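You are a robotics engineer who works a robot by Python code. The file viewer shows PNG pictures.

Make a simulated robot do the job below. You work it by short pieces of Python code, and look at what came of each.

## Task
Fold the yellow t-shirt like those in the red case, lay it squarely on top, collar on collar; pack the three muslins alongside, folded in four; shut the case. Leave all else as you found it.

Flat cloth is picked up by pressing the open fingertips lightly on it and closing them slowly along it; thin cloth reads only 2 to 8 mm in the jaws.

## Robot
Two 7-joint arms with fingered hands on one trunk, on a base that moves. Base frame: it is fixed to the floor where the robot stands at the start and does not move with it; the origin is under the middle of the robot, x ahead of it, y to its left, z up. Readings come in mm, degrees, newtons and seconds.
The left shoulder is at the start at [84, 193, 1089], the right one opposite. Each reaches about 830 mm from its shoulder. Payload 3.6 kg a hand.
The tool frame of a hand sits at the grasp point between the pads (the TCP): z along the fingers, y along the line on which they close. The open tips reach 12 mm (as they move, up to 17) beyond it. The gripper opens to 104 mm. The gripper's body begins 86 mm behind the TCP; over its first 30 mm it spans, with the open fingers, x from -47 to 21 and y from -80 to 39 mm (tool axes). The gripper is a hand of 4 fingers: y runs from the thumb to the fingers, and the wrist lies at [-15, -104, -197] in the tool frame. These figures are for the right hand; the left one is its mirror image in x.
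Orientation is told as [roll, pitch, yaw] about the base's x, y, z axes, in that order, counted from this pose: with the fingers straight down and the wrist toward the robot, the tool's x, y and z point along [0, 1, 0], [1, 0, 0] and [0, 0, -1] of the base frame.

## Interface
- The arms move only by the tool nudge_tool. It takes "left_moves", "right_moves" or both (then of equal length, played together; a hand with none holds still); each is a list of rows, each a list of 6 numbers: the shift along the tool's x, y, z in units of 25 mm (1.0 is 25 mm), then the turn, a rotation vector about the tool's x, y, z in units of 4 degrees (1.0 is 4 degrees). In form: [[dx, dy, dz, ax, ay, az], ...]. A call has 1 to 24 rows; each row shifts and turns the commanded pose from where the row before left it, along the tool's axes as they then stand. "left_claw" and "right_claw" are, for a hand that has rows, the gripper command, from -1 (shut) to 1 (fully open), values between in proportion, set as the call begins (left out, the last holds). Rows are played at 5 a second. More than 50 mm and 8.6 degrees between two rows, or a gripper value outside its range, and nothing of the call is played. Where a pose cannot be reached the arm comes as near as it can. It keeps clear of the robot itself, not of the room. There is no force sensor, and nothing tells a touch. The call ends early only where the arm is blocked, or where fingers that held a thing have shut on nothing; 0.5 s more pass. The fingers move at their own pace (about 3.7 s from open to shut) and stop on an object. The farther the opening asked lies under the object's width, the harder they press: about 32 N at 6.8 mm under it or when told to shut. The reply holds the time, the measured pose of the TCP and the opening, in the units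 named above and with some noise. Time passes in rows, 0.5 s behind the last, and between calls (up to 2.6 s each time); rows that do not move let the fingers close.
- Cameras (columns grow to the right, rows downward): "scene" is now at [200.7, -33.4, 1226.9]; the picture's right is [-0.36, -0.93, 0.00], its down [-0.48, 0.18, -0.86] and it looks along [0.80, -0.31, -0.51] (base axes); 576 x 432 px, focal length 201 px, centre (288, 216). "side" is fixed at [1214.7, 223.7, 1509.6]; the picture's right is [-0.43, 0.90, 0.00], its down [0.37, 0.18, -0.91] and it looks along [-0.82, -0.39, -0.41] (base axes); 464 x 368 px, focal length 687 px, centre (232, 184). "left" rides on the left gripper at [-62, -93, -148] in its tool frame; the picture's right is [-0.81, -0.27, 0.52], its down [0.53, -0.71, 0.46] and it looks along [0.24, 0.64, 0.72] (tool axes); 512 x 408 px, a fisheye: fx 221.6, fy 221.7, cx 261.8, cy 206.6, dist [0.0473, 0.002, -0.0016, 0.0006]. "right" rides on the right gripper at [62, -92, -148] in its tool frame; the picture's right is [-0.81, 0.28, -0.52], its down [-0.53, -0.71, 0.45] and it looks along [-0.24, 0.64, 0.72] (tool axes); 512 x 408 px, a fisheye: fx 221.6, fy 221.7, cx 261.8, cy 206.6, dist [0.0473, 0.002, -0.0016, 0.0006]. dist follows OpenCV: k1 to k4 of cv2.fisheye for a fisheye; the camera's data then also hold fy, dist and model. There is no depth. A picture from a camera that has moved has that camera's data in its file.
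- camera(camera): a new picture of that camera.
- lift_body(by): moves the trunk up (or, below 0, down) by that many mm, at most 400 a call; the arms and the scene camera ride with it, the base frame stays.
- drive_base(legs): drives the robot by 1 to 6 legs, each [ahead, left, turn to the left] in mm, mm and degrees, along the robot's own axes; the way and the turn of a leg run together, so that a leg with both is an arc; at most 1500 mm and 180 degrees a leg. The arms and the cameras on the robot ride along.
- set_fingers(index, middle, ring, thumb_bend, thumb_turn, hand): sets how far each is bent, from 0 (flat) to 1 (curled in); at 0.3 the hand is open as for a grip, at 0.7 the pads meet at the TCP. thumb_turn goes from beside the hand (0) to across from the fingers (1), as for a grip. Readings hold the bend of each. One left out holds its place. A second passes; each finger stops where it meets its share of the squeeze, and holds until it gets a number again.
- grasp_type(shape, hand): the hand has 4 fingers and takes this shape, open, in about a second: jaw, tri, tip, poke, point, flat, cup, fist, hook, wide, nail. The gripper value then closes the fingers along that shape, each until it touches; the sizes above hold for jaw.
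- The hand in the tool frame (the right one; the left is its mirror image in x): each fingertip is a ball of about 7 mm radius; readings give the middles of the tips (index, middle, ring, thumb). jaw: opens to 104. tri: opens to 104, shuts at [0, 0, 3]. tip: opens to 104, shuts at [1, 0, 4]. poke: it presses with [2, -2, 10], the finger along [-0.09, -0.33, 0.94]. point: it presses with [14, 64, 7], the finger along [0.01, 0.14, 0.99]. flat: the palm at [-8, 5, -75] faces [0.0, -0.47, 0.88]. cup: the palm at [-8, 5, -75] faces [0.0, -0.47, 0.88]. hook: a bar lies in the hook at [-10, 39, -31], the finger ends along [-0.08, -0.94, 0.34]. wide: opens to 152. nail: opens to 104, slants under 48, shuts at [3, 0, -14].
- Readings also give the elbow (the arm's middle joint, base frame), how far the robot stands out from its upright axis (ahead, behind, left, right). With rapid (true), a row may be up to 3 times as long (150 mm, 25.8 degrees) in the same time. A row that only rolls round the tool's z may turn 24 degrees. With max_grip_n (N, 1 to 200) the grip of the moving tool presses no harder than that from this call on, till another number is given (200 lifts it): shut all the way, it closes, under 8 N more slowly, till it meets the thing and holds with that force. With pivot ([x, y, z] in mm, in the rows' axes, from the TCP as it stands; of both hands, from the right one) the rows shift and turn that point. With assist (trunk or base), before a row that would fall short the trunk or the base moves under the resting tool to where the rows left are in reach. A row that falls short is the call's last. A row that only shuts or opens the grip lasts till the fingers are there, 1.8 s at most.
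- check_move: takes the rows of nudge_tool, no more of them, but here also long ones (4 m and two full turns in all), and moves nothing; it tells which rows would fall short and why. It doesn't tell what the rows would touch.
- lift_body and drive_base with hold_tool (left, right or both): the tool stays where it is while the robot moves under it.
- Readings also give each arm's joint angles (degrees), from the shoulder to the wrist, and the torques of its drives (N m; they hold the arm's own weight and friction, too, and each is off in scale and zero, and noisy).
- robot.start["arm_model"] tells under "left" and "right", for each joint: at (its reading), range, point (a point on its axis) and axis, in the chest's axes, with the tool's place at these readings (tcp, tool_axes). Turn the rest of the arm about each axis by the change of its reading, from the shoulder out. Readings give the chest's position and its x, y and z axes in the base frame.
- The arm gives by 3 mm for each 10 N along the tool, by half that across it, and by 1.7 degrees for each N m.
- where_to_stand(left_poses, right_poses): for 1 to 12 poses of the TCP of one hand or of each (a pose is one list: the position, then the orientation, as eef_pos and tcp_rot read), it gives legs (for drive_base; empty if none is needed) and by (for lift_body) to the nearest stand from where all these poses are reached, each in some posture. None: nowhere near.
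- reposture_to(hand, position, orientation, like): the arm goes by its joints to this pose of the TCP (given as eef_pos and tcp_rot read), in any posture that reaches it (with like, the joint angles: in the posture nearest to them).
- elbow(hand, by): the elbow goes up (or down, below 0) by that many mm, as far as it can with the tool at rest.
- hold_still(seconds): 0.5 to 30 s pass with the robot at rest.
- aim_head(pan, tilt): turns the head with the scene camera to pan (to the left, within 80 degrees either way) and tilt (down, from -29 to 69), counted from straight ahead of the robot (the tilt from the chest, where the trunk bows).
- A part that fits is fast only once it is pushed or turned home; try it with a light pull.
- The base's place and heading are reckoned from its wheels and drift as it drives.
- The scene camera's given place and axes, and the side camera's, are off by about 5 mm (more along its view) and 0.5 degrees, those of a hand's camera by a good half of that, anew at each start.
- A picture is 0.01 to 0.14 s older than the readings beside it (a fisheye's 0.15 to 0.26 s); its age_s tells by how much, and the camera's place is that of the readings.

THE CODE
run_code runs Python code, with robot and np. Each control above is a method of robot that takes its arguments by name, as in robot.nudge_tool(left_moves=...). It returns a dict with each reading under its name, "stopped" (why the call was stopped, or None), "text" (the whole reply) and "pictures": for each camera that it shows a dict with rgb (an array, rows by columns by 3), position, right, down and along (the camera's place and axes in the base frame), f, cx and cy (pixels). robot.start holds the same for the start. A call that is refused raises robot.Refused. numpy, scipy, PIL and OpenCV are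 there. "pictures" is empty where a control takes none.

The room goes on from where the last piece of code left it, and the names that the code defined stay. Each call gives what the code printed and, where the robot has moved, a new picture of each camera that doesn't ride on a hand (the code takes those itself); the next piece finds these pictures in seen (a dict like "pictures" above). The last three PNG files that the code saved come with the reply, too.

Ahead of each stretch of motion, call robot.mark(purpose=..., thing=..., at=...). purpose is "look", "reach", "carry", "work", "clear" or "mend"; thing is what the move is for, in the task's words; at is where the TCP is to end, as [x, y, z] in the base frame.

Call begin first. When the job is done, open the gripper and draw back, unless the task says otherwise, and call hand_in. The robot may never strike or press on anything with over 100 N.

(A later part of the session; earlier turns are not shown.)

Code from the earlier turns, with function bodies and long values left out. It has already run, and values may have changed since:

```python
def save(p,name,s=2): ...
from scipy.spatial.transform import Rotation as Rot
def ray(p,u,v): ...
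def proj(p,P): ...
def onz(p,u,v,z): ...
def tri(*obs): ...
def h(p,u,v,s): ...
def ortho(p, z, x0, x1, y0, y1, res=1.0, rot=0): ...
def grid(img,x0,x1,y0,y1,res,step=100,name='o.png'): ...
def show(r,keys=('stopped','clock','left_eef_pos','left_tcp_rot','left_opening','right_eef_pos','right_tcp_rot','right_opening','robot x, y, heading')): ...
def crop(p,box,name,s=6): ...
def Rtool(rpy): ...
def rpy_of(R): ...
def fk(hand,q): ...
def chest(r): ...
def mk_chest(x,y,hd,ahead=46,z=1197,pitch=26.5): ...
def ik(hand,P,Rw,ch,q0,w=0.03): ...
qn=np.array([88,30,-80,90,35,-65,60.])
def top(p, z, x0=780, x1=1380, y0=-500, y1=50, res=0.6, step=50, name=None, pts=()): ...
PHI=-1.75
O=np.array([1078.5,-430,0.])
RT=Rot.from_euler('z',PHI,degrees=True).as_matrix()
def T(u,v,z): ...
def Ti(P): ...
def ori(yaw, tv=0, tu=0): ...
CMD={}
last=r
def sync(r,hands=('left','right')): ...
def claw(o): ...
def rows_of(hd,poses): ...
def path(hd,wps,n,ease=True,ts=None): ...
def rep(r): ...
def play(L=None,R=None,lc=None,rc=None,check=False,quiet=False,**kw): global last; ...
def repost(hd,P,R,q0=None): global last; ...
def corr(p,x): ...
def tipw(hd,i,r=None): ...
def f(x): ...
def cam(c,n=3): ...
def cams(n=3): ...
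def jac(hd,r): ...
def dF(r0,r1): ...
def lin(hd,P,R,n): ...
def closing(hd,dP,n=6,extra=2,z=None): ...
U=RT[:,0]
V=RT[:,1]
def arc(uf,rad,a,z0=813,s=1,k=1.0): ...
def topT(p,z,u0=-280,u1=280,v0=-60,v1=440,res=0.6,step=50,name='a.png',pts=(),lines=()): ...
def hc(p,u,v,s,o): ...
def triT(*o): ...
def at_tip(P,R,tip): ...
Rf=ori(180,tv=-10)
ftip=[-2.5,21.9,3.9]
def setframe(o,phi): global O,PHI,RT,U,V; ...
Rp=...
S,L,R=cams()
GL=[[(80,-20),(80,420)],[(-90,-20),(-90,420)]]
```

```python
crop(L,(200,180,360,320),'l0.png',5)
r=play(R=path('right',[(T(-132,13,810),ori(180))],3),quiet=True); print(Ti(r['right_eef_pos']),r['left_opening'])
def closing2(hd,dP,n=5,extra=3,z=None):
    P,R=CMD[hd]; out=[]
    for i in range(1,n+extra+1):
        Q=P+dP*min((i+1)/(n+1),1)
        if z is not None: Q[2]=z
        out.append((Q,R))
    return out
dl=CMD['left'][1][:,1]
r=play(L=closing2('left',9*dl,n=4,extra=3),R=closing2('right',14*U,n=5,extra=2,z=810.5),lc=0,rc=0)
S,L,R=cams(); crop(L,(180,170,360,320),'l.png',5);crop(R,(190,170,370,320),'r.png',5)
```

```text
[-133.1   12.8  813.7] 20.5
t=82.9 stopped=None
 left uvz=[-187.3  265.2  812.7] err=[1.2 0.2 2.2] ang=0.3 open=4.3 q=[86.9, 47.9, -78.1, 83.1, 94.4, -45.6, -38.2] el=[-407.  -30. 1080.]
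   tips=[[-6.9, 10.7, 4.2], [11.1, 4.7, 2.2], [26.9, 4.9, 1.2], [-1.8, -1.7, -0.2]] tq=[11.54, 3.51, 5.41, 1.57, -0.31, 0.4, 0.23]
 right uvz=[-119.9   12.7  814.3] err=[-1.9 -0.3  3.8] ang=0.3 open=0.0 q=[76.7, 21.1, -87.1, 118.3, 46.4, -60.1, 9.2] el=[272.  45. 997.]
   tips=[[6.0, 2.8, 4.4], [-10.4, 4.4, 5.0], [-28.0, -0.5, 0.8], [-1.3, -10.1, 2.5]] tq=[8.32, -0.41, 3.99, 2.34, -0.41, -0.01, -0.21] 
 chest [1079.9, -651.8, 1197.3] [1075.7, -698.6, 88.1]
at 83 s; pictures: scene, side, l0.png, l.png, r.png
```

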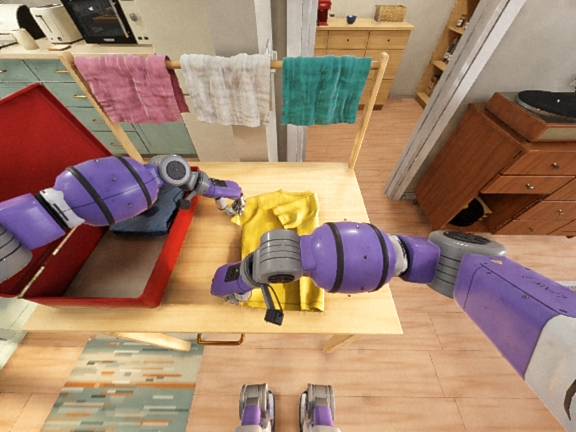

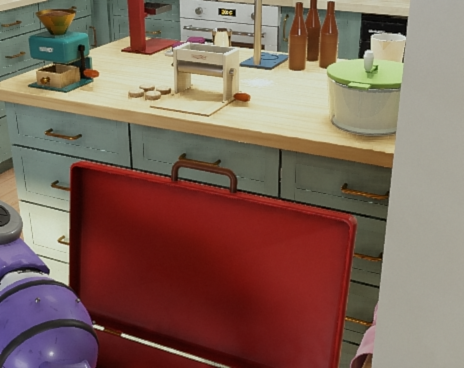

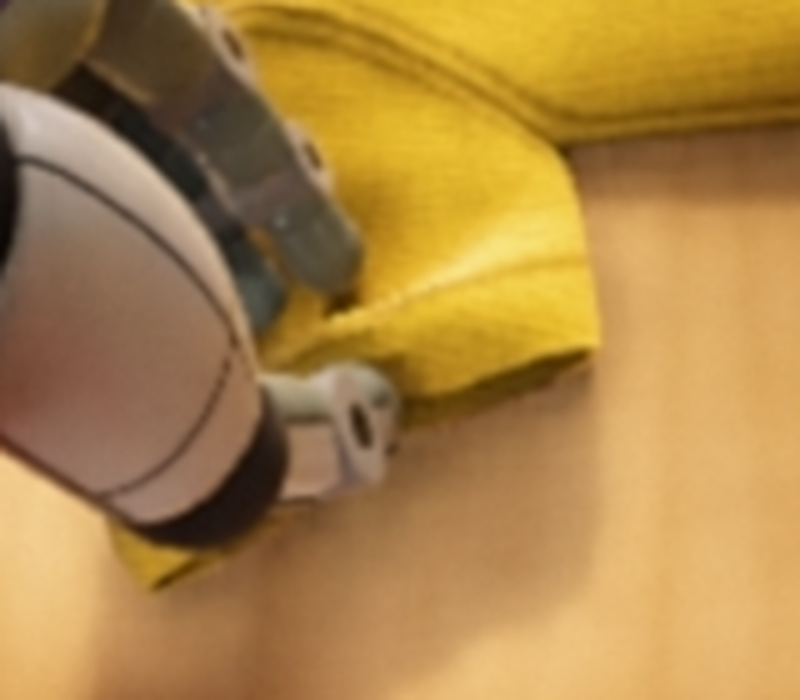

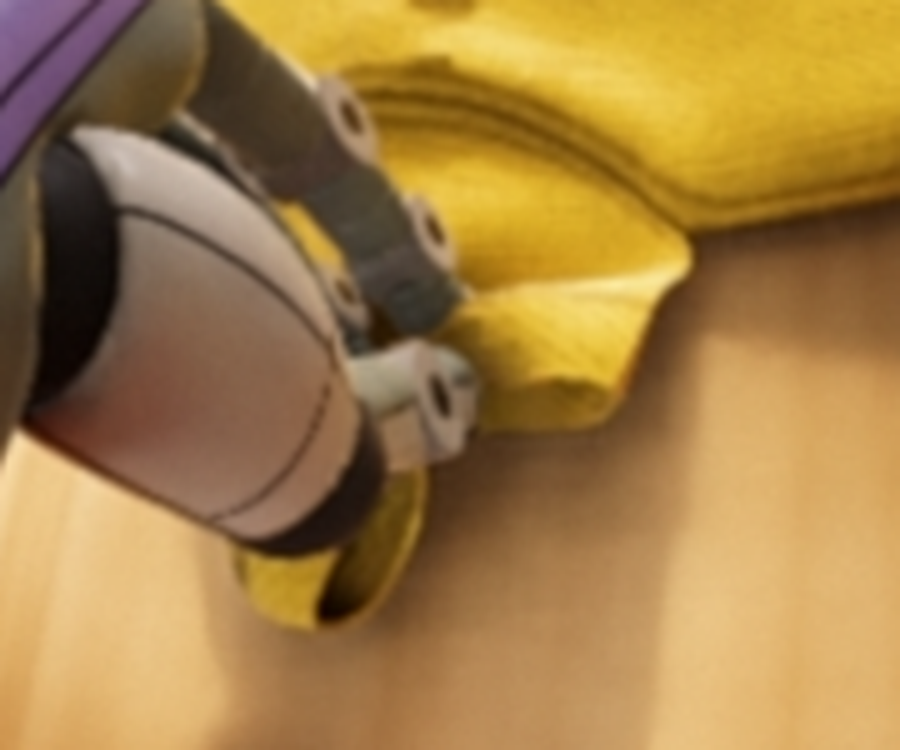

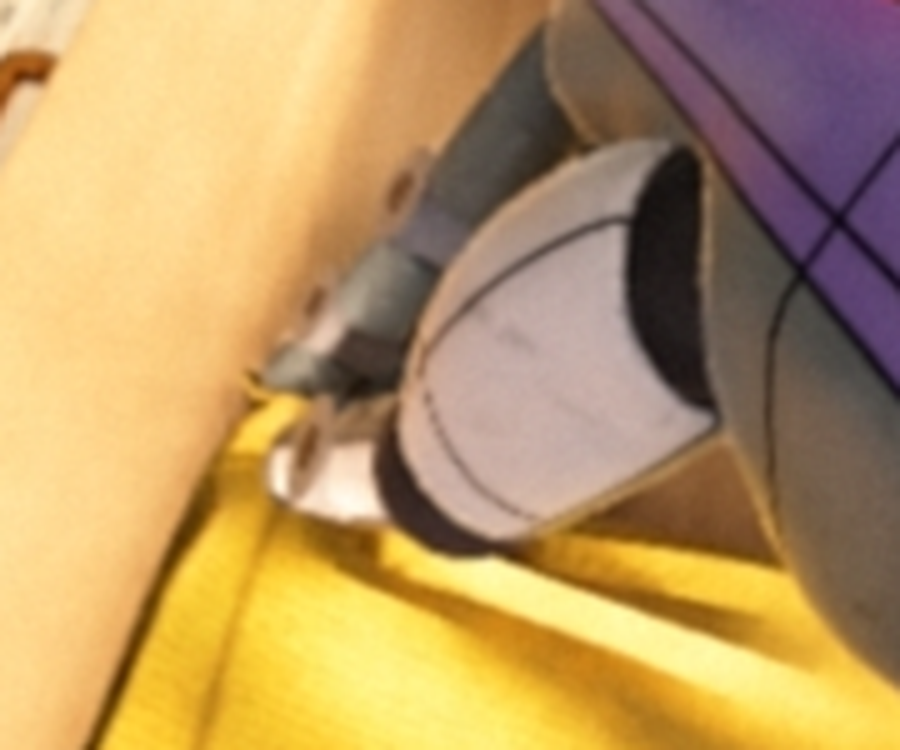

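```python
robot.mark(purpose='work',thing='yellow t-shirt, fold the left side in',at=T(-12,265,832).tolist())
wl=[];wr=[]
for a in(25,50,75,95):
    u,z=arc(-90,98,a,s=-1,k=.85); wl.append((T(u,265+4*a/95,z),ori(32-40*a/180,tv=45*a/180)))
    u,z=arc(-90,29,a,s=-1,k=1.1); wr.append((T(u,13,z),ori(180,tv=25*a/180)))
ts=np.array([25,50,75,95])/95
r=play(L=path('left',wl,8,ts=ts),R=path('right',wr,8,ts=ts))
S,L,R=cams(); save(L,'l.png');save(R,'r.png');crop(S,(190,160,390,340),'s.png',5)
```

```text
t=85.2 stopped=None
 left uvz=[-80.5 268.7 896.1] err=[ 0.9 -0.3  0.1] ang=0.3 open=2.0 q=[105.9, 25.1, -86.4, 81.1, 83.4, -73.5, -28.8] el=[-306.   63. 1136.]
   tips=[[-6.9, 10.7, 4.2], [10.4, 5.2, 2.6], [26.7, 3.0, 0.2], [-2.1, -1.3, -0.1]] tq=[15.95, 0.46, 6.86, 1.28, -0.11, 0.46, 0.26]
 right uvz=[-89.2  13.6 845.4] err=[-1.7  0.6  0.6] ang=0.1 open=0.0 q=[73.2, 35.4, -83.5, 127.8, 48.1, -45.3, 3.2] el=[ 346.   18. 1004.]
   tips=[[6.1, -1.9, 2.8], [-12.5, 6.2, 6.1], [-28.0, -0.5, 0.8], [-4.6, -3.1, 0.8]] tq=[9.06, -1.09, 5.75, 5.15, 0.16, 0.82, -0.02] 
 chest [1079.9, -650.8, 1196.7] [1075.7, -698.6, 88.1]
at 85 s; pictures: scene, side, l.png, r.png, s.png
```

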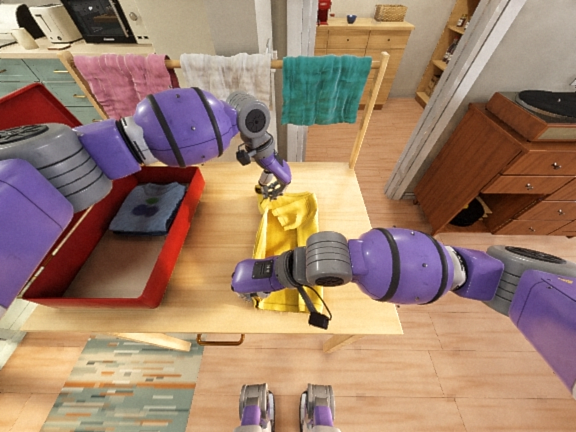

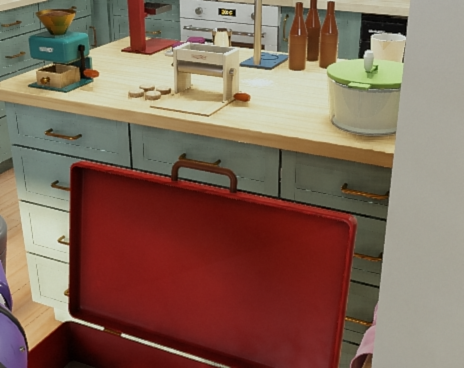

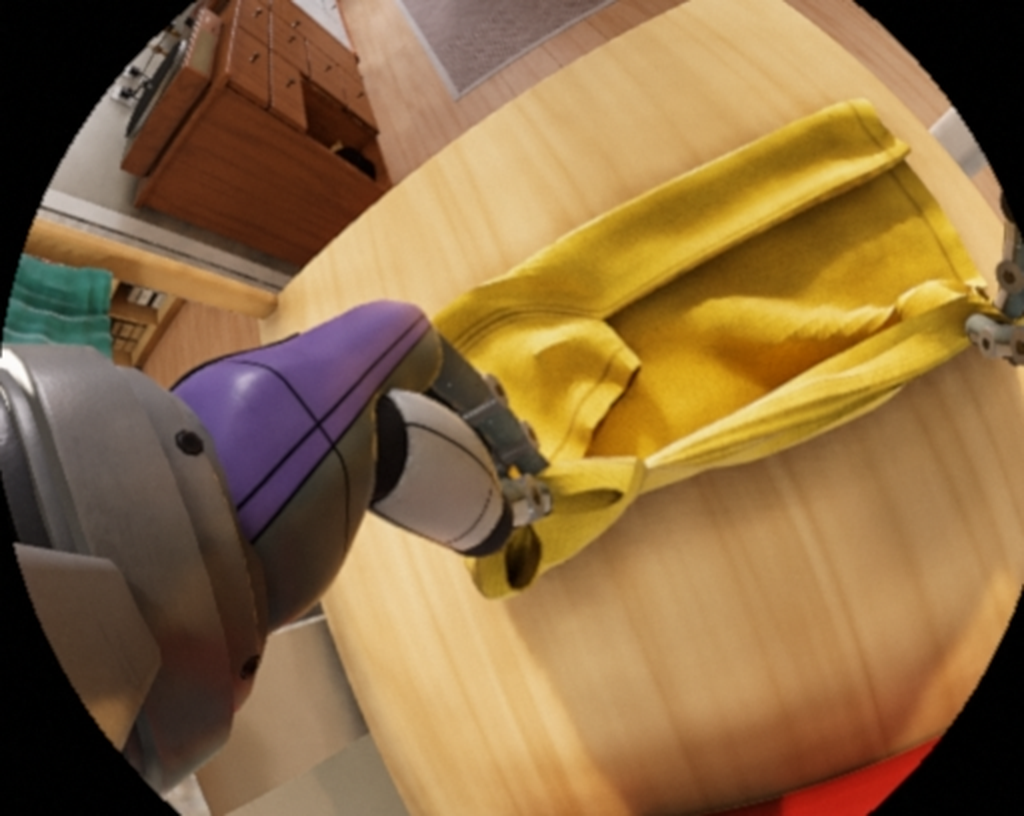

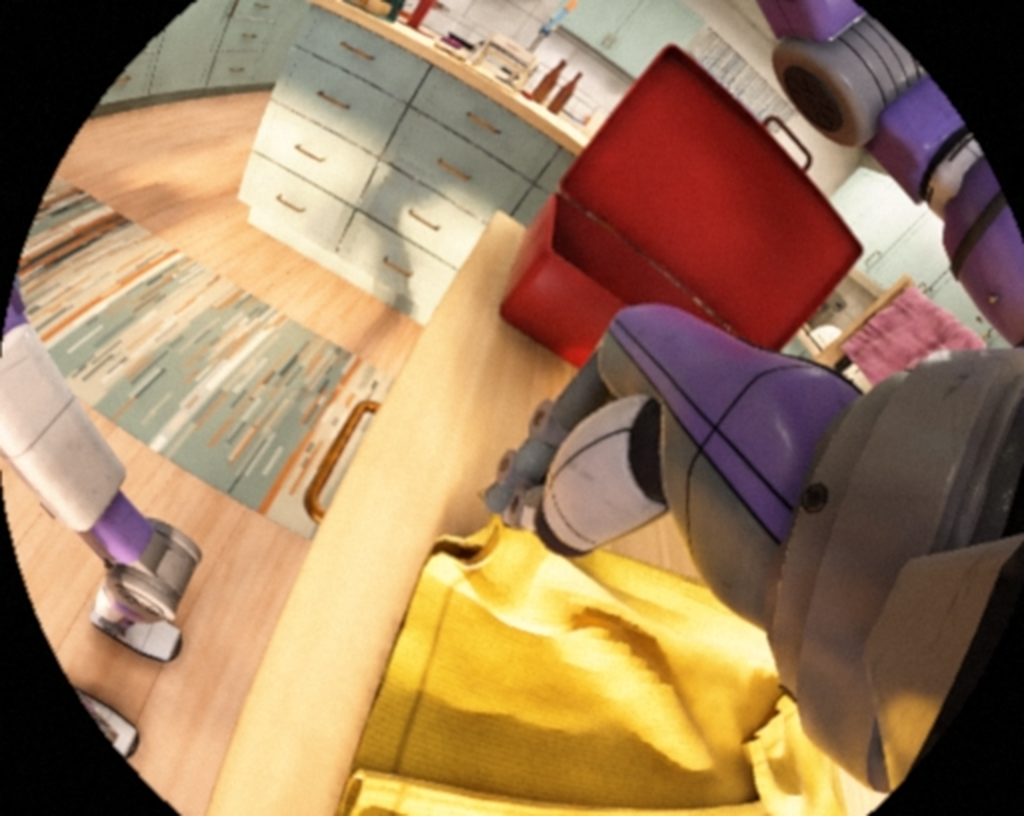

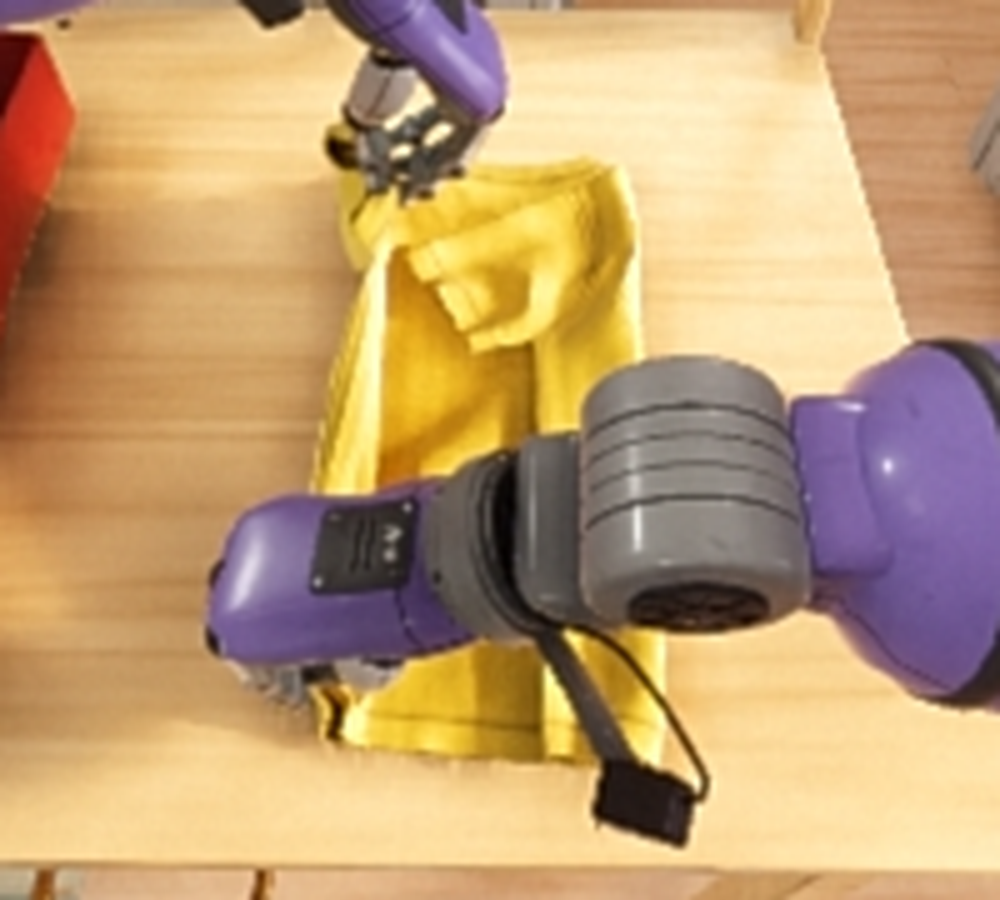

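```python
wl=[(T(-55,269,888),ori(6,tv=31)),(T(-30,270,865),ori(-2,tv=39)),(T(-18,271,840),ori(-8,tv=45))]
wr=[(T(-72,13,844),ori(180,tv=17)),(T(-58,13,836),ori(180,tv=21)),(T(-50,13,826),ori(180,tv=25))]
ts=np.array([1,2,3])/3
r=play(L=path('left',wl,7,ts=ts),R=path('right',wr,7,ts=ts))
S,L,R=cams(); save(L,'l.png');save(R,'r.png');topT(S,808,name='a.png',lines=GL)
```

```text
t=87.2 stopped=None
 left uvz=[-17.6 271.2 840.1] err=[0.4 0.2 0.1] ang=0.2 open=2.0 q=[103.2, -8.0, -95.3, 40.0, 81.6, -86.9, -50.3] el=[-129.   82. 1115.]
   tips=[[-6.9, 10.7, 4.2], [10.4, 5.2, 2.6], [26.7, 3.0, 0.2], [-2.1, -1.3, -0.1]] tq=[16.68, -1.53, 4.47, 0.83, -0.25, -0.07, 0.2]
 right uvz=[-51.2  13.7 826.3] err=[-1.2  0.7  0.3] ang=0.1 open=0.0 q=[70.9, 48.3, -89.5, 125.8, 59.1, -20.0, -15.2] el=[ 405.  -18. 1024.]
   tips=[[4.8, -10.4, -1.2], [-12.5, 9.3, 6.6], [-28.0, -0.5, 0.8], [-5.3, 3.2, -1.0]] tq=[7.39, 0.54, 5.49, 5.81, 0.2, 0.76, 0.0] 
 chest [1079.7, -650.8, 1196.7] [1075.6, -698.6, 88.1]
at 87 s; pictures: scene, side, l.png, r.png, a.png
```

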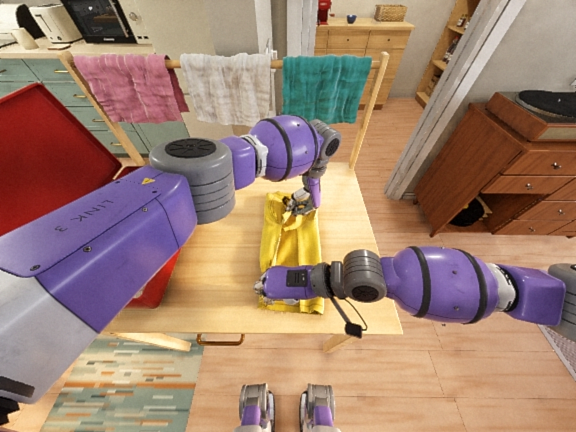

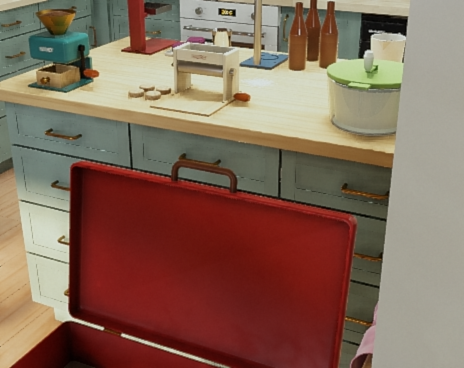

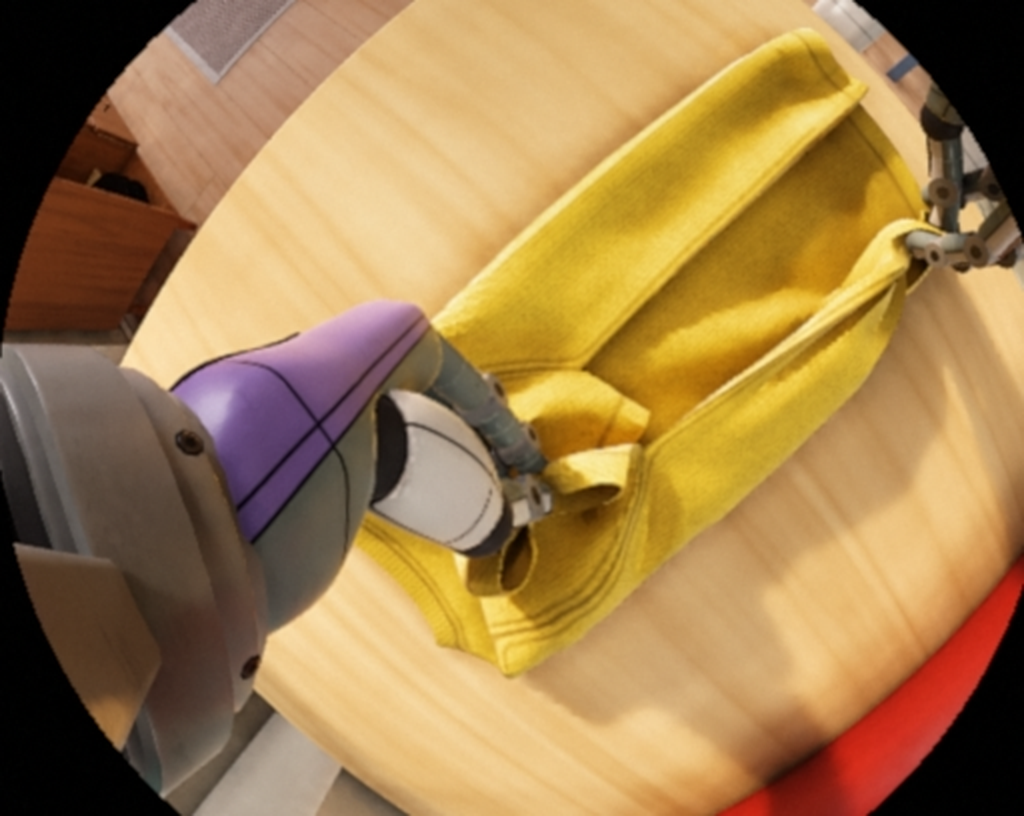

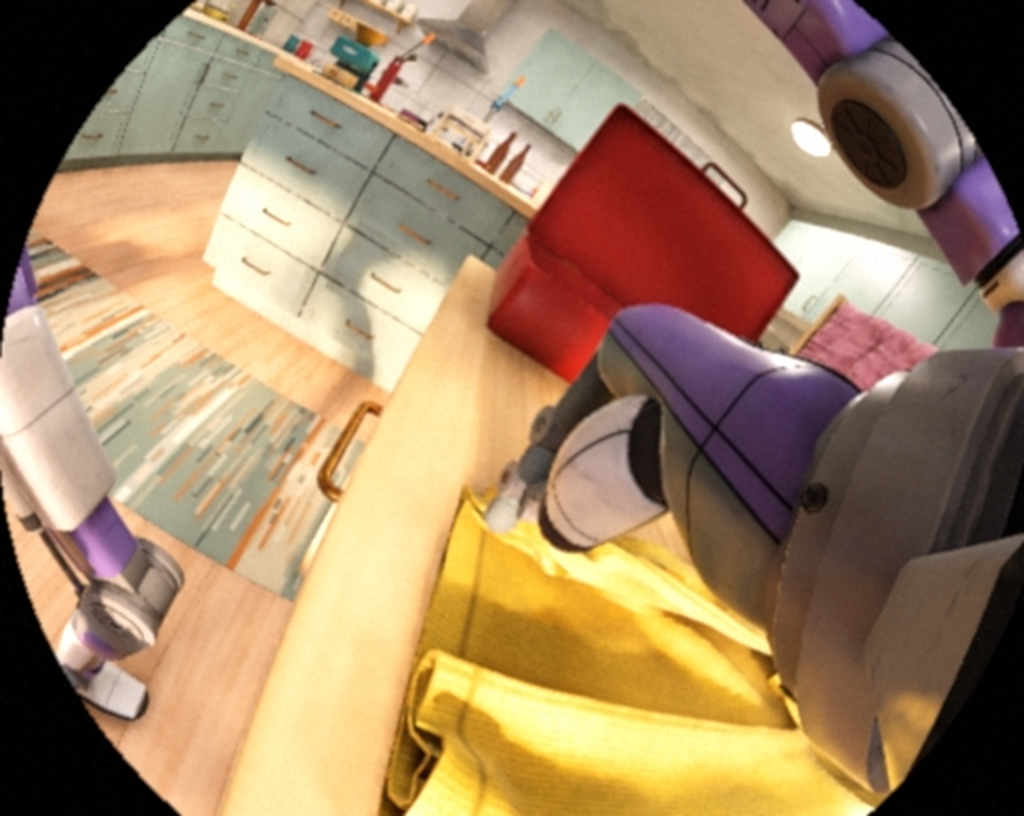

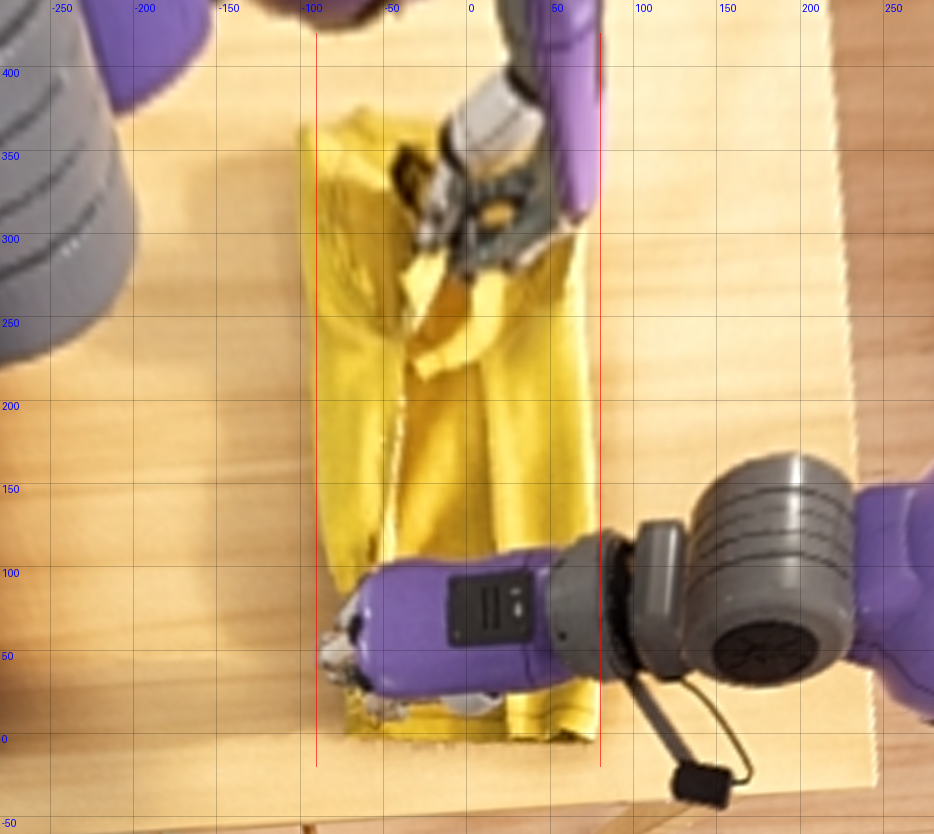

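```python
crop(L,(340,0,512,220),'l.png',6);crop(R,(180,210,400,408),'r.png',5);crop(S,(240,240,340,325),'s.png',10)
```

```text
at 87 s; pictures: l.png, r.png, s.png
```

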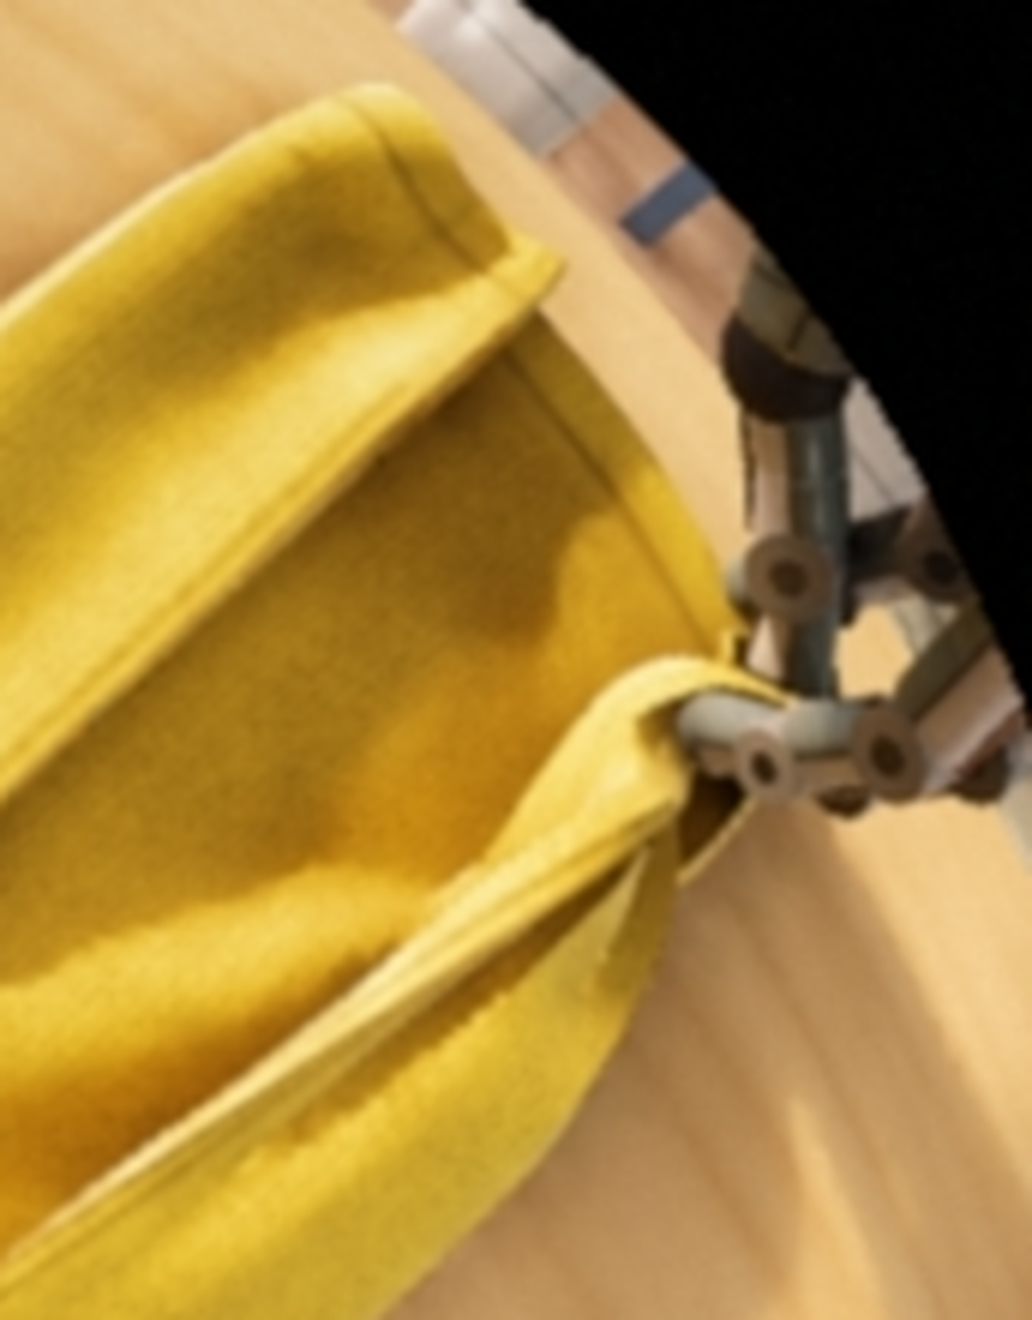

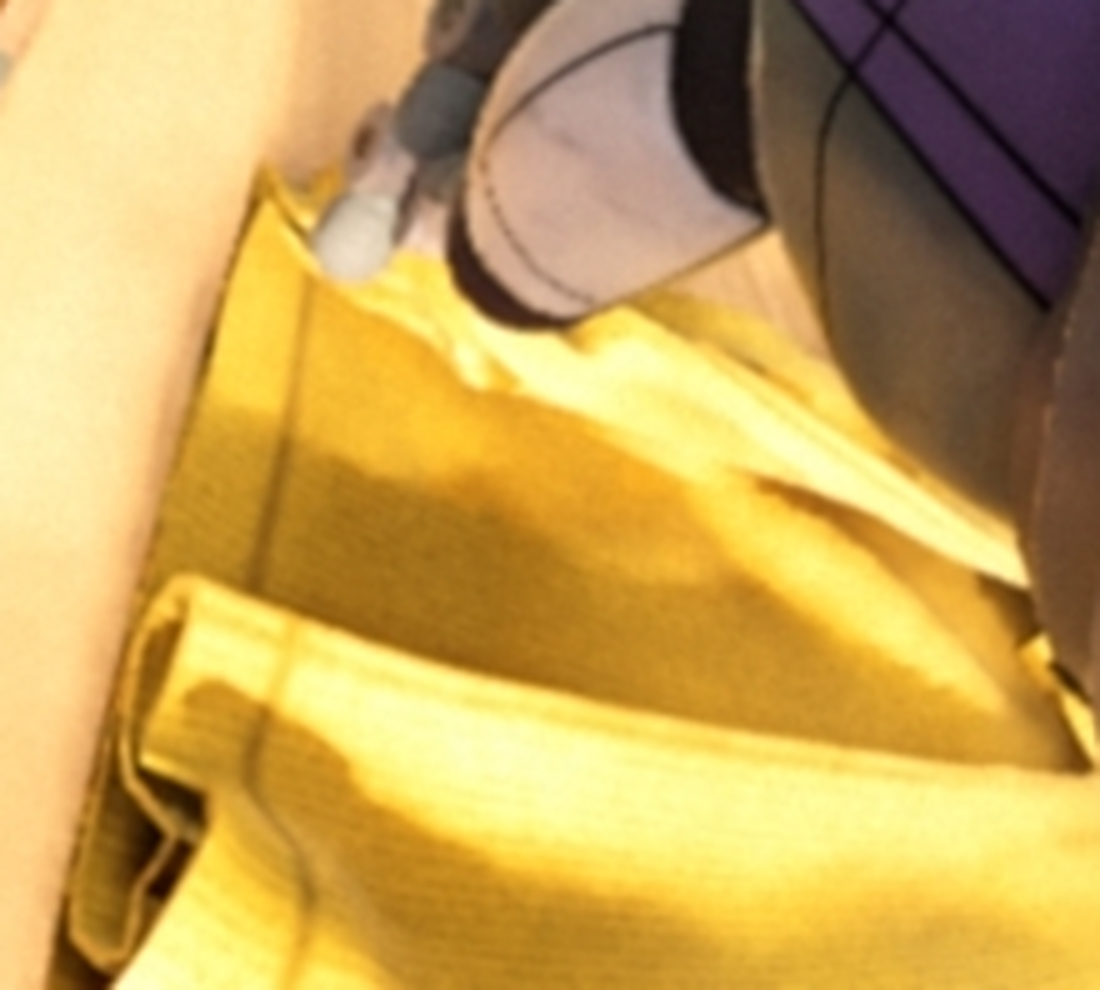

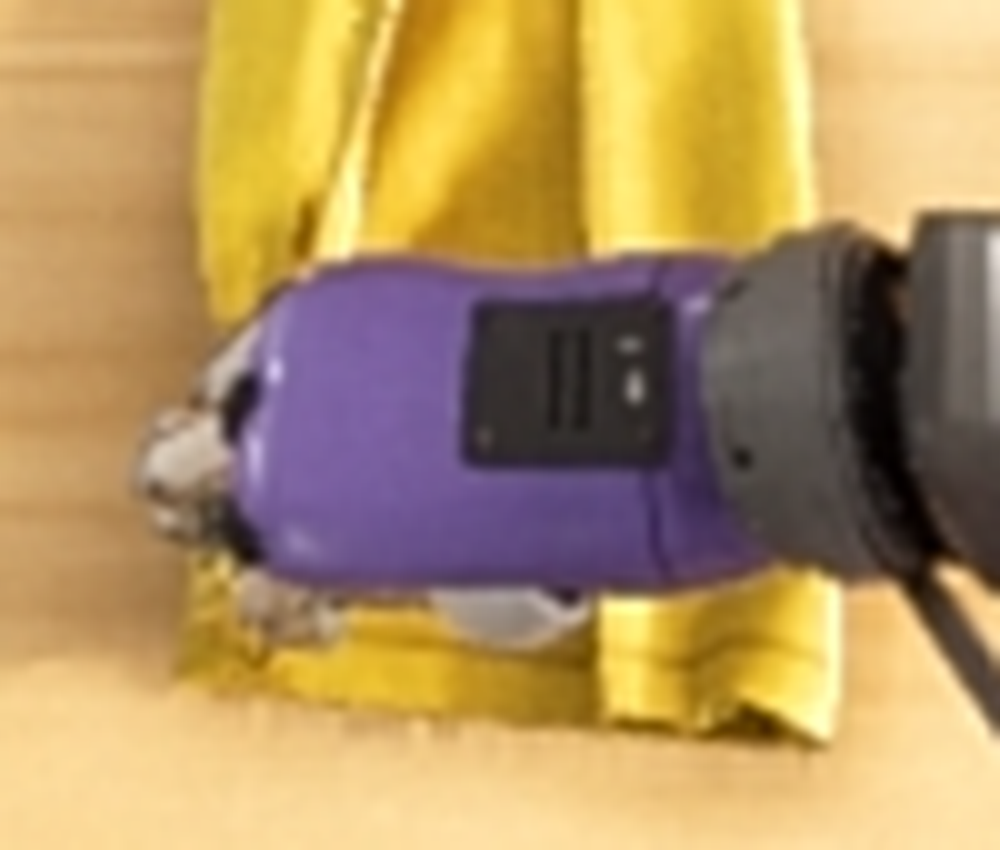

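```python
r=play(L=path('left',[(T(-16,271,836),ori(-8,tv=45))],4),R=path('right',[(T(-70,13,829),ori(180,tv=20))],4),quiet=True)
robot.mark(purpose='clear',thing='yellow t-shirt',at=T(40,100,900).tolist())
wl=[(T(-12,271,840),ori(-8,tv=30)),(T(30,275,838),ori(-8,tv=8)),(T(0,250,900),ori(0)),(T(-90,170,915),ori(15))]
wr=[(T(-70,13,834),ori(180,tv=15)),(T(-66,13,860),ori(180,tv=5)),(T(30,10,900),ori(170)),(T(120,30,915),ori(160))]
ts=np.array([.28,.52,.76,1])
r=play(L=path('left',wl,18,ts=ts,ease=False),R=path('right',wr,18,ts=ts,ease=False),lc=30,rc=30)
S,L,R=cams(); save(L,'l.png');save(R,'r.png');topT(S,808,name='a.png',lines=GL)
```

```text
t=91.6 stopped=None
 left uvz=[  6.8 255.8 893.8] err=[ 96.8  85.8 -21.2] ang=16.2 open=31.0 q=[96.9, 21.6, -76.1, 76.1, 96.8, -66.3, -48.2] el=[-289.   60. 1094.]
   tips=[[-5.9, 21.3, 4.4], [10.7, 23.0, 4.0], [28.1, 23.0, 0.0], [-0.3, -22.6, 2.6]] tq=[15.47, -1.29, 6.74, 2.2, 0.34, 0.38, 0.22]
 right uvz=[  7.   10.5 893.5] err=[-113.   -19.5  -21.5] ang=12.1 open=29.7 q=[80.2, 48.1, -78.6, 143.8, 53.9, -62.2, 14.4] el=[ 403.   10. 1057.]
   tips=[[6.2, 21.3, 3.6], [-10.4, 21.5, 3.6], [-26.7, 22.9, -0.1], [0.1, -23.4, 2.8]] tq=[8.32, 0.57, 5.4, 4.11, -0.05, 0.63, -0.06] 
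 chest [1079.6, -650.9, 1197.0] [1075.6, -698.6, 88.1]
at 92 s; pictures: scene, side, l.png, r.png, a.png
```

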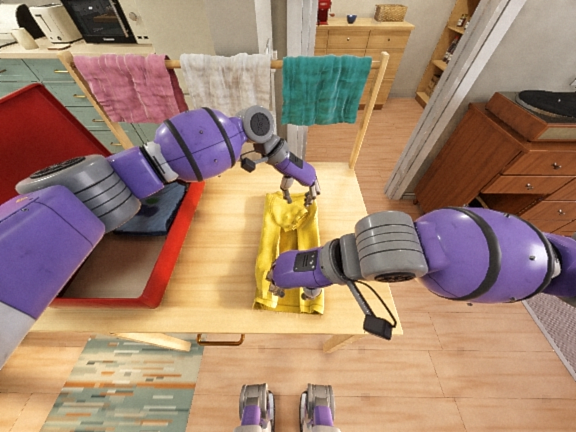

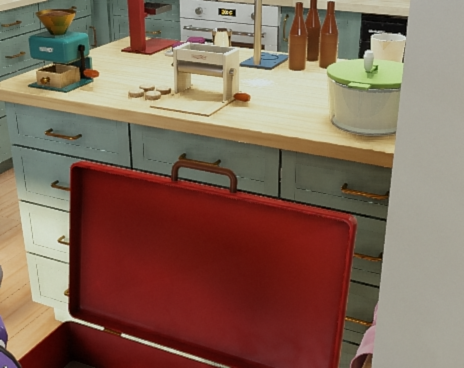

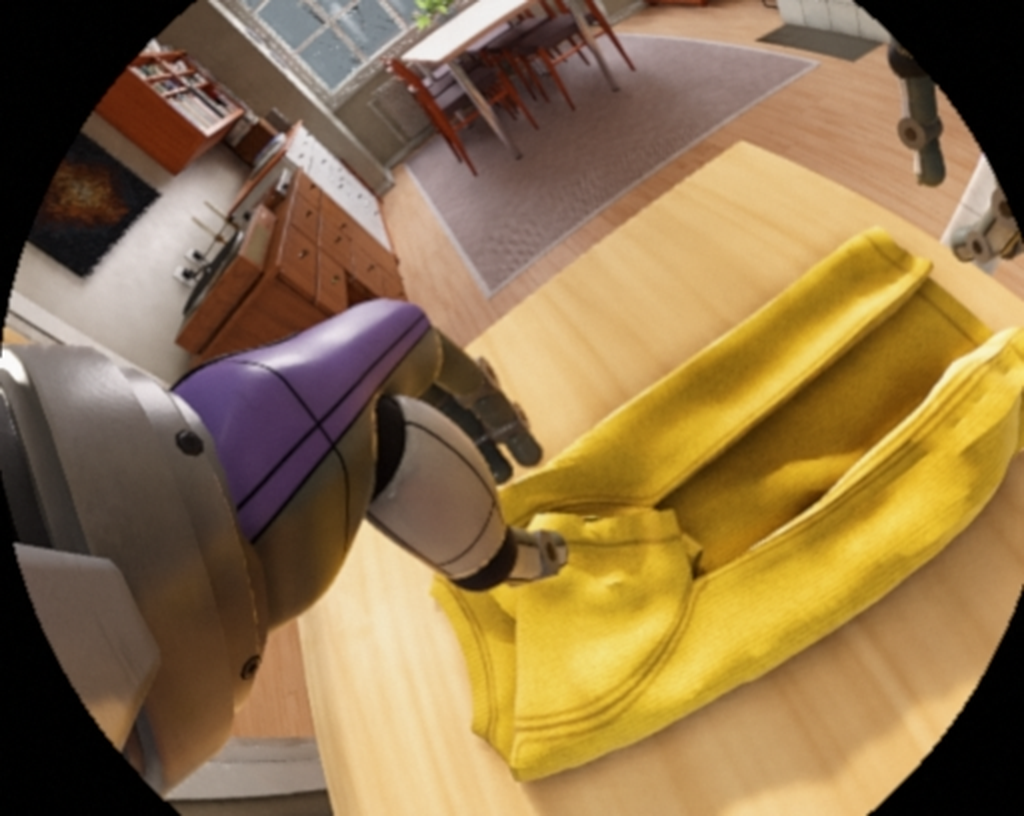

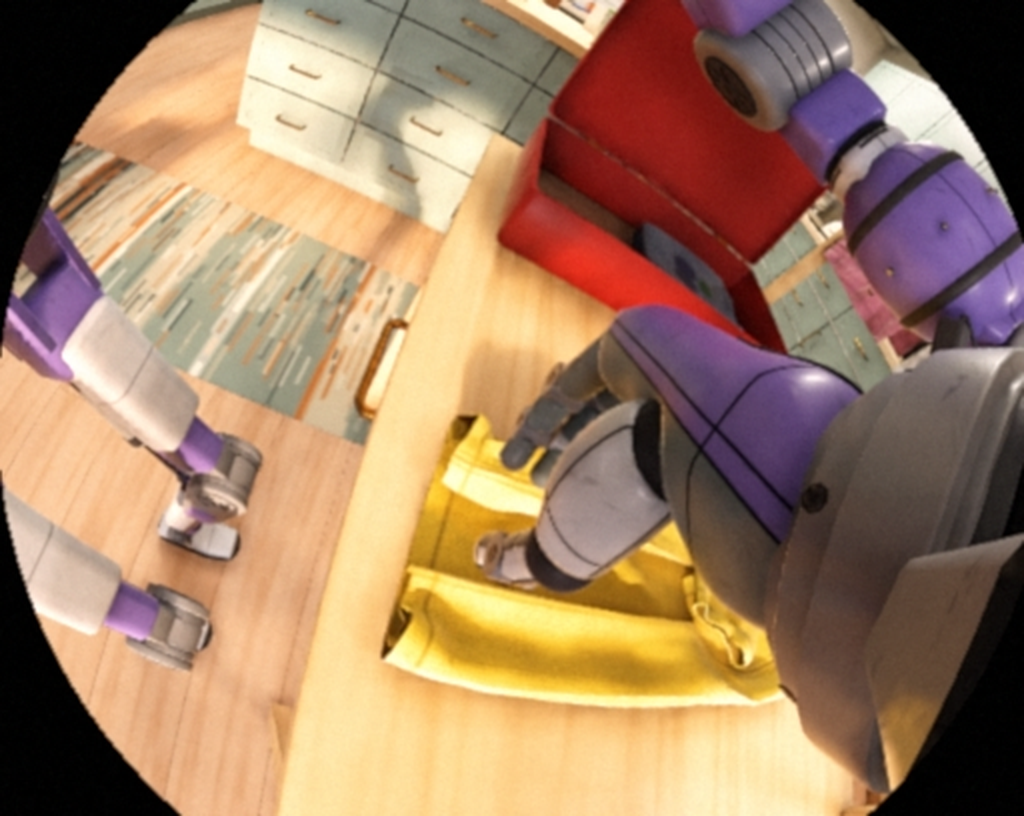

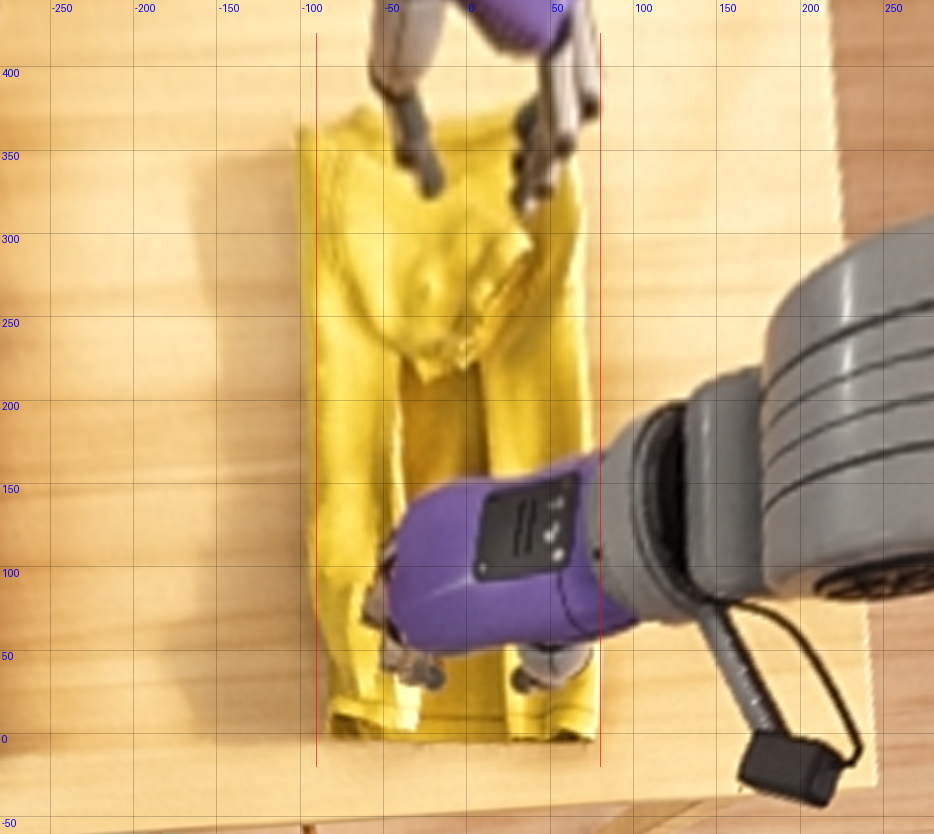

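```python
print(last['text'][:500]); print([k for k in last.keys()])
sync(last)
ch=chest(last)
for name,hd,u,v,z,o in [('L hem','left',-55,15,818,ori(90)),('L hem tu-20','left',-55,15,818,ori(90,tu=-20)),('L hem y70','left',-55,15,818,ori(65,tu=-15)),('R hem tu-20','right',55,15,818,ori(90,tu=-20)),('R hem y','right',55,15,818,ori(115,tu=-15)),
   ('L mid','left',-60,190,990,ori(90,tu=-10)),('L end','left',-60,350,840,ori(90,tu=0)),('L end-20','left',-60,350,840,ori(90,tu=-20)),('R end','right',55,350,840,ori(90)),('R end-20','right',55,350,840,ori(90,tu=-20)),('R end-35','right',55,350,840,ori(90,tu=-35))]:
    q,e,a,el=ik(hd,T(u,v,z),o,ch,qn); print(name,q,round(e,1),round(a,1),Ti(el))
```

```text
clock: 91.6
left_eef_pos: [1121.5, -173.4, 893.8]
left_tcp_rot: [-0.1, 1.2, -6.8]
left_opening: 31.0
left_shape: jaw
left_bend: [0.59, 0.58, 0.58, 0.59, 1.0]
left_fingertips: [[-5.9, 21.3, 4.4], [10.7, 23.0, 4.0], [28.1, 23.0, 0.0], [-0.3, -22.6, 2.6]]
left_joint angles: [96.9, 21.6, -76.1, 76.1, 96.8, -66.3, -48.2]
left_joint torques: [15.47, -1.29, 6.74, 2.2, 0.34, 0.38, 0.22]
left_elbow: [808.0, -339.0, 1094.0]
right_eef_pos: [1097.6, -417.6, 893.5]
right_tcp_rot: [0.1, -0.8, 166.4]
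right_ope
['stopped', 'text', 'clock', 'left_eef_pos', 'left_tcp_rot', 'left_opening', 'left_shape', 'left_bend', 'left_fingertips', 'left_joint angles', 'left_joint torques', 'left_elbow', 'right_eef_pos', 'right_tcp_rot', 'right_opening', 'right_shape', 'right_bend', 'right_fingertips', 'right_joint angles', 'right_joint torques', 'right_elbow', 'right hand out of reach, approached as far as the arm can', "left joints allow a turn about the tool's z of", "right joints allow a turn about the tool's z of", 'trunk travel left (down, up)', 'robot x, y, heading', 'stands out', 'chest position', 'chest axes', 'head pan, tilt', 'pictures']
L hem [  54.2   36.6  -83.1  143.8   -4.9 -104.1   79.9] 0.1 0.0 [-352.4 -102.   952.8]
L hem tu-20 [ 84.4  36.7 -95.2 136.9  37.7 -94.3  95.8] 0.1 0.0 [-359.2   -4.9 1043.6]
L hem y70 [ 75.9  46.7 -88.3 139.6  32.3 -77.1  66.3] 0.1 0.0 [-400.   -53.8 1035.9]
R hem tu-20 [ 83.4  37.5 -95.6 138.7  36.9 -97.4 104. ] 0.1 0.0 [ 354.4   39.  1041. ]
R hem y [ 73.4  47.7 -88.  142.2  28.  -81.1  74.3] 0.1 0.0 [ 402.2   -8.8 1030.7]
L mid [114.1  34.6 -84.6 118.7  63.7 -89.6  79.1] 0.0 0.0 [-352.8   43.5 1179.5]
L end [ 90.5  21.1 -77.9  79.3  34.6 -66.2  59.6] 0.0 0.0 [-285.5   48.4 1061.6]
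L end-20 [ 96.4  10.  -75.1  53.1  56.9 -73.4  39.2] 0.0 0.0 [-227.5   74.7 1088.1]
R end [ 89.3  27.4 -77.3  85.   32.8 -70.   66.1] 0.0 0.0 [ 303.5   76.  1061.6]
R end-20 [ 95.5  18.6 -75.7  62.3  56.7 -75.3  47.5] 0.0 0.0 [ 256.3   98.9 1086.1]
R end-35 [ 99.5   2.2 -68.   25.3  62.9 -81.5  25.3] 0.2 0.1 [ 167.8  108.2 1107.4]
at 92 s; pictures: none, as the robot has not moved
```

```python
_play=play
def play(L=None,R=None,lc=None,rc=None,check=False,quiet=False,**kw):
    r=_play(L,R,lc,rc,check,quiet,**kw)
    if r is not None:
        odd=[k for k in r if 'reach' in k or 'blocked' in k or 'back' in k]
        if odd: print('!!',{k:r[k] for k in odd}); sync(r)
    return r
robot.mark(purpose='reach',thing='yellow t-shirt, hem corners',at=T(52,18,815).tolist())
r=robot.lift_body(by=70); last=r; sync(r); rep(r)
Lp=path('left',[(T(-100,150,945),ori(35)),(T(-62,20,875),ori(68))],12)
Rp=path('right',[(T(70,25,935),ori(142)),(T(58,20,875),ori(112))],12)
play(L=Lp,R=Rp,check=True)
```

```text
t=93.1 stopped=None
 left uvz=[  8.  255.4 960.8] err=[0. 0. 0.] ang=0.0 open=31.0 q=[75.6, 11.0, -50.4, 65.2, 77.1, -82.0, -55.7] el=[-235.   25. 1120.]
   tips=[[-5.9, 21.3, 4.4], [10.7, 23.0, 4.0], [28.1, 23.0, 0.0], [-0.3, -22.6, 2.6]] tq=[15.7, -1.25, 5.15, 4.21, 0.26, 0.29, 0.28]
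 right uvz=[  7.5  10.6 962.2] err=[0. 0. 0.] ang=0.0 open=29.7 q=[60.3, 45.2, -66.2, 138.0, 57.3, -66.8, 3.9] el=[ 396.  -34. 1100.]
   tips=[[6.2, 21.3, 3.6], [-10.4, 21.5, 3.6], [-26.7, 22.9, -0.1], [0.1, -23.4, 2.8]] tq=[8.67, 0.39, 5.85, 4.5, 0.18, 0.64, -0.03] 
 chest [1079.1, -679.3, 1272.4] [1075.7, -698.6, 88.1]
right hand would fall short: row 6 (row 6: joint 4 at its end (1 is at the shoulder); short by 7.0 mm and 6.0 degrees; another posture of the arm reaches the last pose; with assist the robot looks for a place from which the rows are in reach)
left fingertips at the last pose, as now bent (base frame): [[1045.0, -384.0, 873.0], [1031.0, -375.0, 873.0], [1016.0, -368.0, 877.0], [1019.0, -421.0, 874.0]]
right fingertips at the last pose, as now bent (base frame): [[1137.0, -394.0, 872.0], [1153.0, -389.0, 872.0], [1168.0, -384.0, 876.0], [1155.0, -435.0, 873.0]]
at 93 s; pictures: scene, side
```

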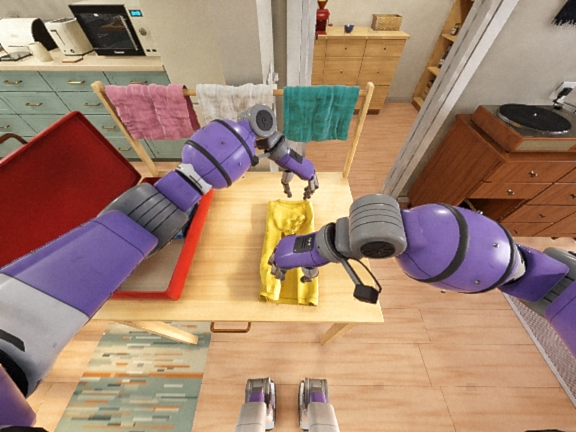

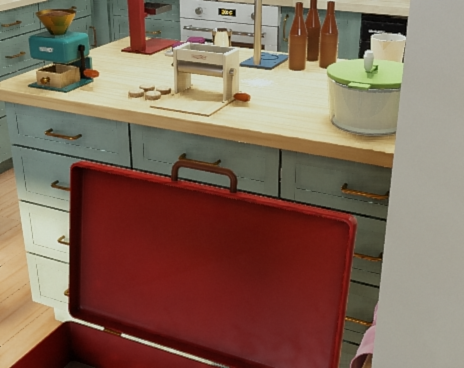

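```python
Lp=path('left',[(T(-105,160,935),ori(35)),(T(-62,22,868),ori(68))],12)
Rp=path('right',[(T(45,45,905),ori(148)),(T(58,22,868),ori(112))],12)
txt=robot.check_move(left_moves=rows_of('left',Lp),right_moves=rows_of('right',Rp))['text']; print(txt)
if txt.startswith('every row'):
    r=play(L=Lp,R=Rp,lc=36,rc=36)
    S,L,R=cams(); save(L,'l.png');save(R,'r.png');topT(S,808,name='a.png',lines=GL)
```

```text
every row is in reach
left fingertips at the last pose, as now bent (base frame): [[1045.0, -382.0, 866.0], [1031.0, -373.0, 866.0], [1017.0, -366.0, 870.0], [1019.0, -419.0, 867.0]]
right fingertips at the last pose, as now bent (base frame): [[1137.0, -392.0, 865.0], [1153.0, -387.0, 865.0], [1168.0, -382.0, 869.0], [1155.0, -433.0, 866.0]]
t=96.0 stopped=None
 left uvz=[-62.   22.5 869.4] err=[-0.   0.5  1.4] ang=0.3 open=36.0 q=[17.5, 35.5, -46.5, 137.1, 4.5, -77.0, 33.9] el=[-344. -235. 1001.]
   tips=[[-5.4, 25.2, 3.8], [11.3, 26.1, 3.6], [28.0, 26.2, -0.1], [0.3, -25.8, 2.8]] tq=[4.38, 1.57, 2.46, 5.78, -0.47, 0.74, 0.22]
 right uvz=[ 57.2  21.7 868.8] err=[-0.8 -0.3  0.8] ang=0.5 open=34.6 q=[28.8, 41.8, -62.4, 138.5, -0.6, -81.1, 54.9] el=[ 388. -143. 1025.]
   tips=[[6.5, 24.2, 4.1], [-11.0, 24.8, 4.2], [-26.5, 25.8, -0.3], [0.2, -25.7, 3.6]] tq=[4.99, 1.54, 3.53, 6.57, -0.57, 0.56, -0.1] 
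 chest [1079.0, -679.6, 1272.8] [1075.7, -698.6, 88.1]
at 96 s; pictures: scene, side, l.png, r.png, a.png
```

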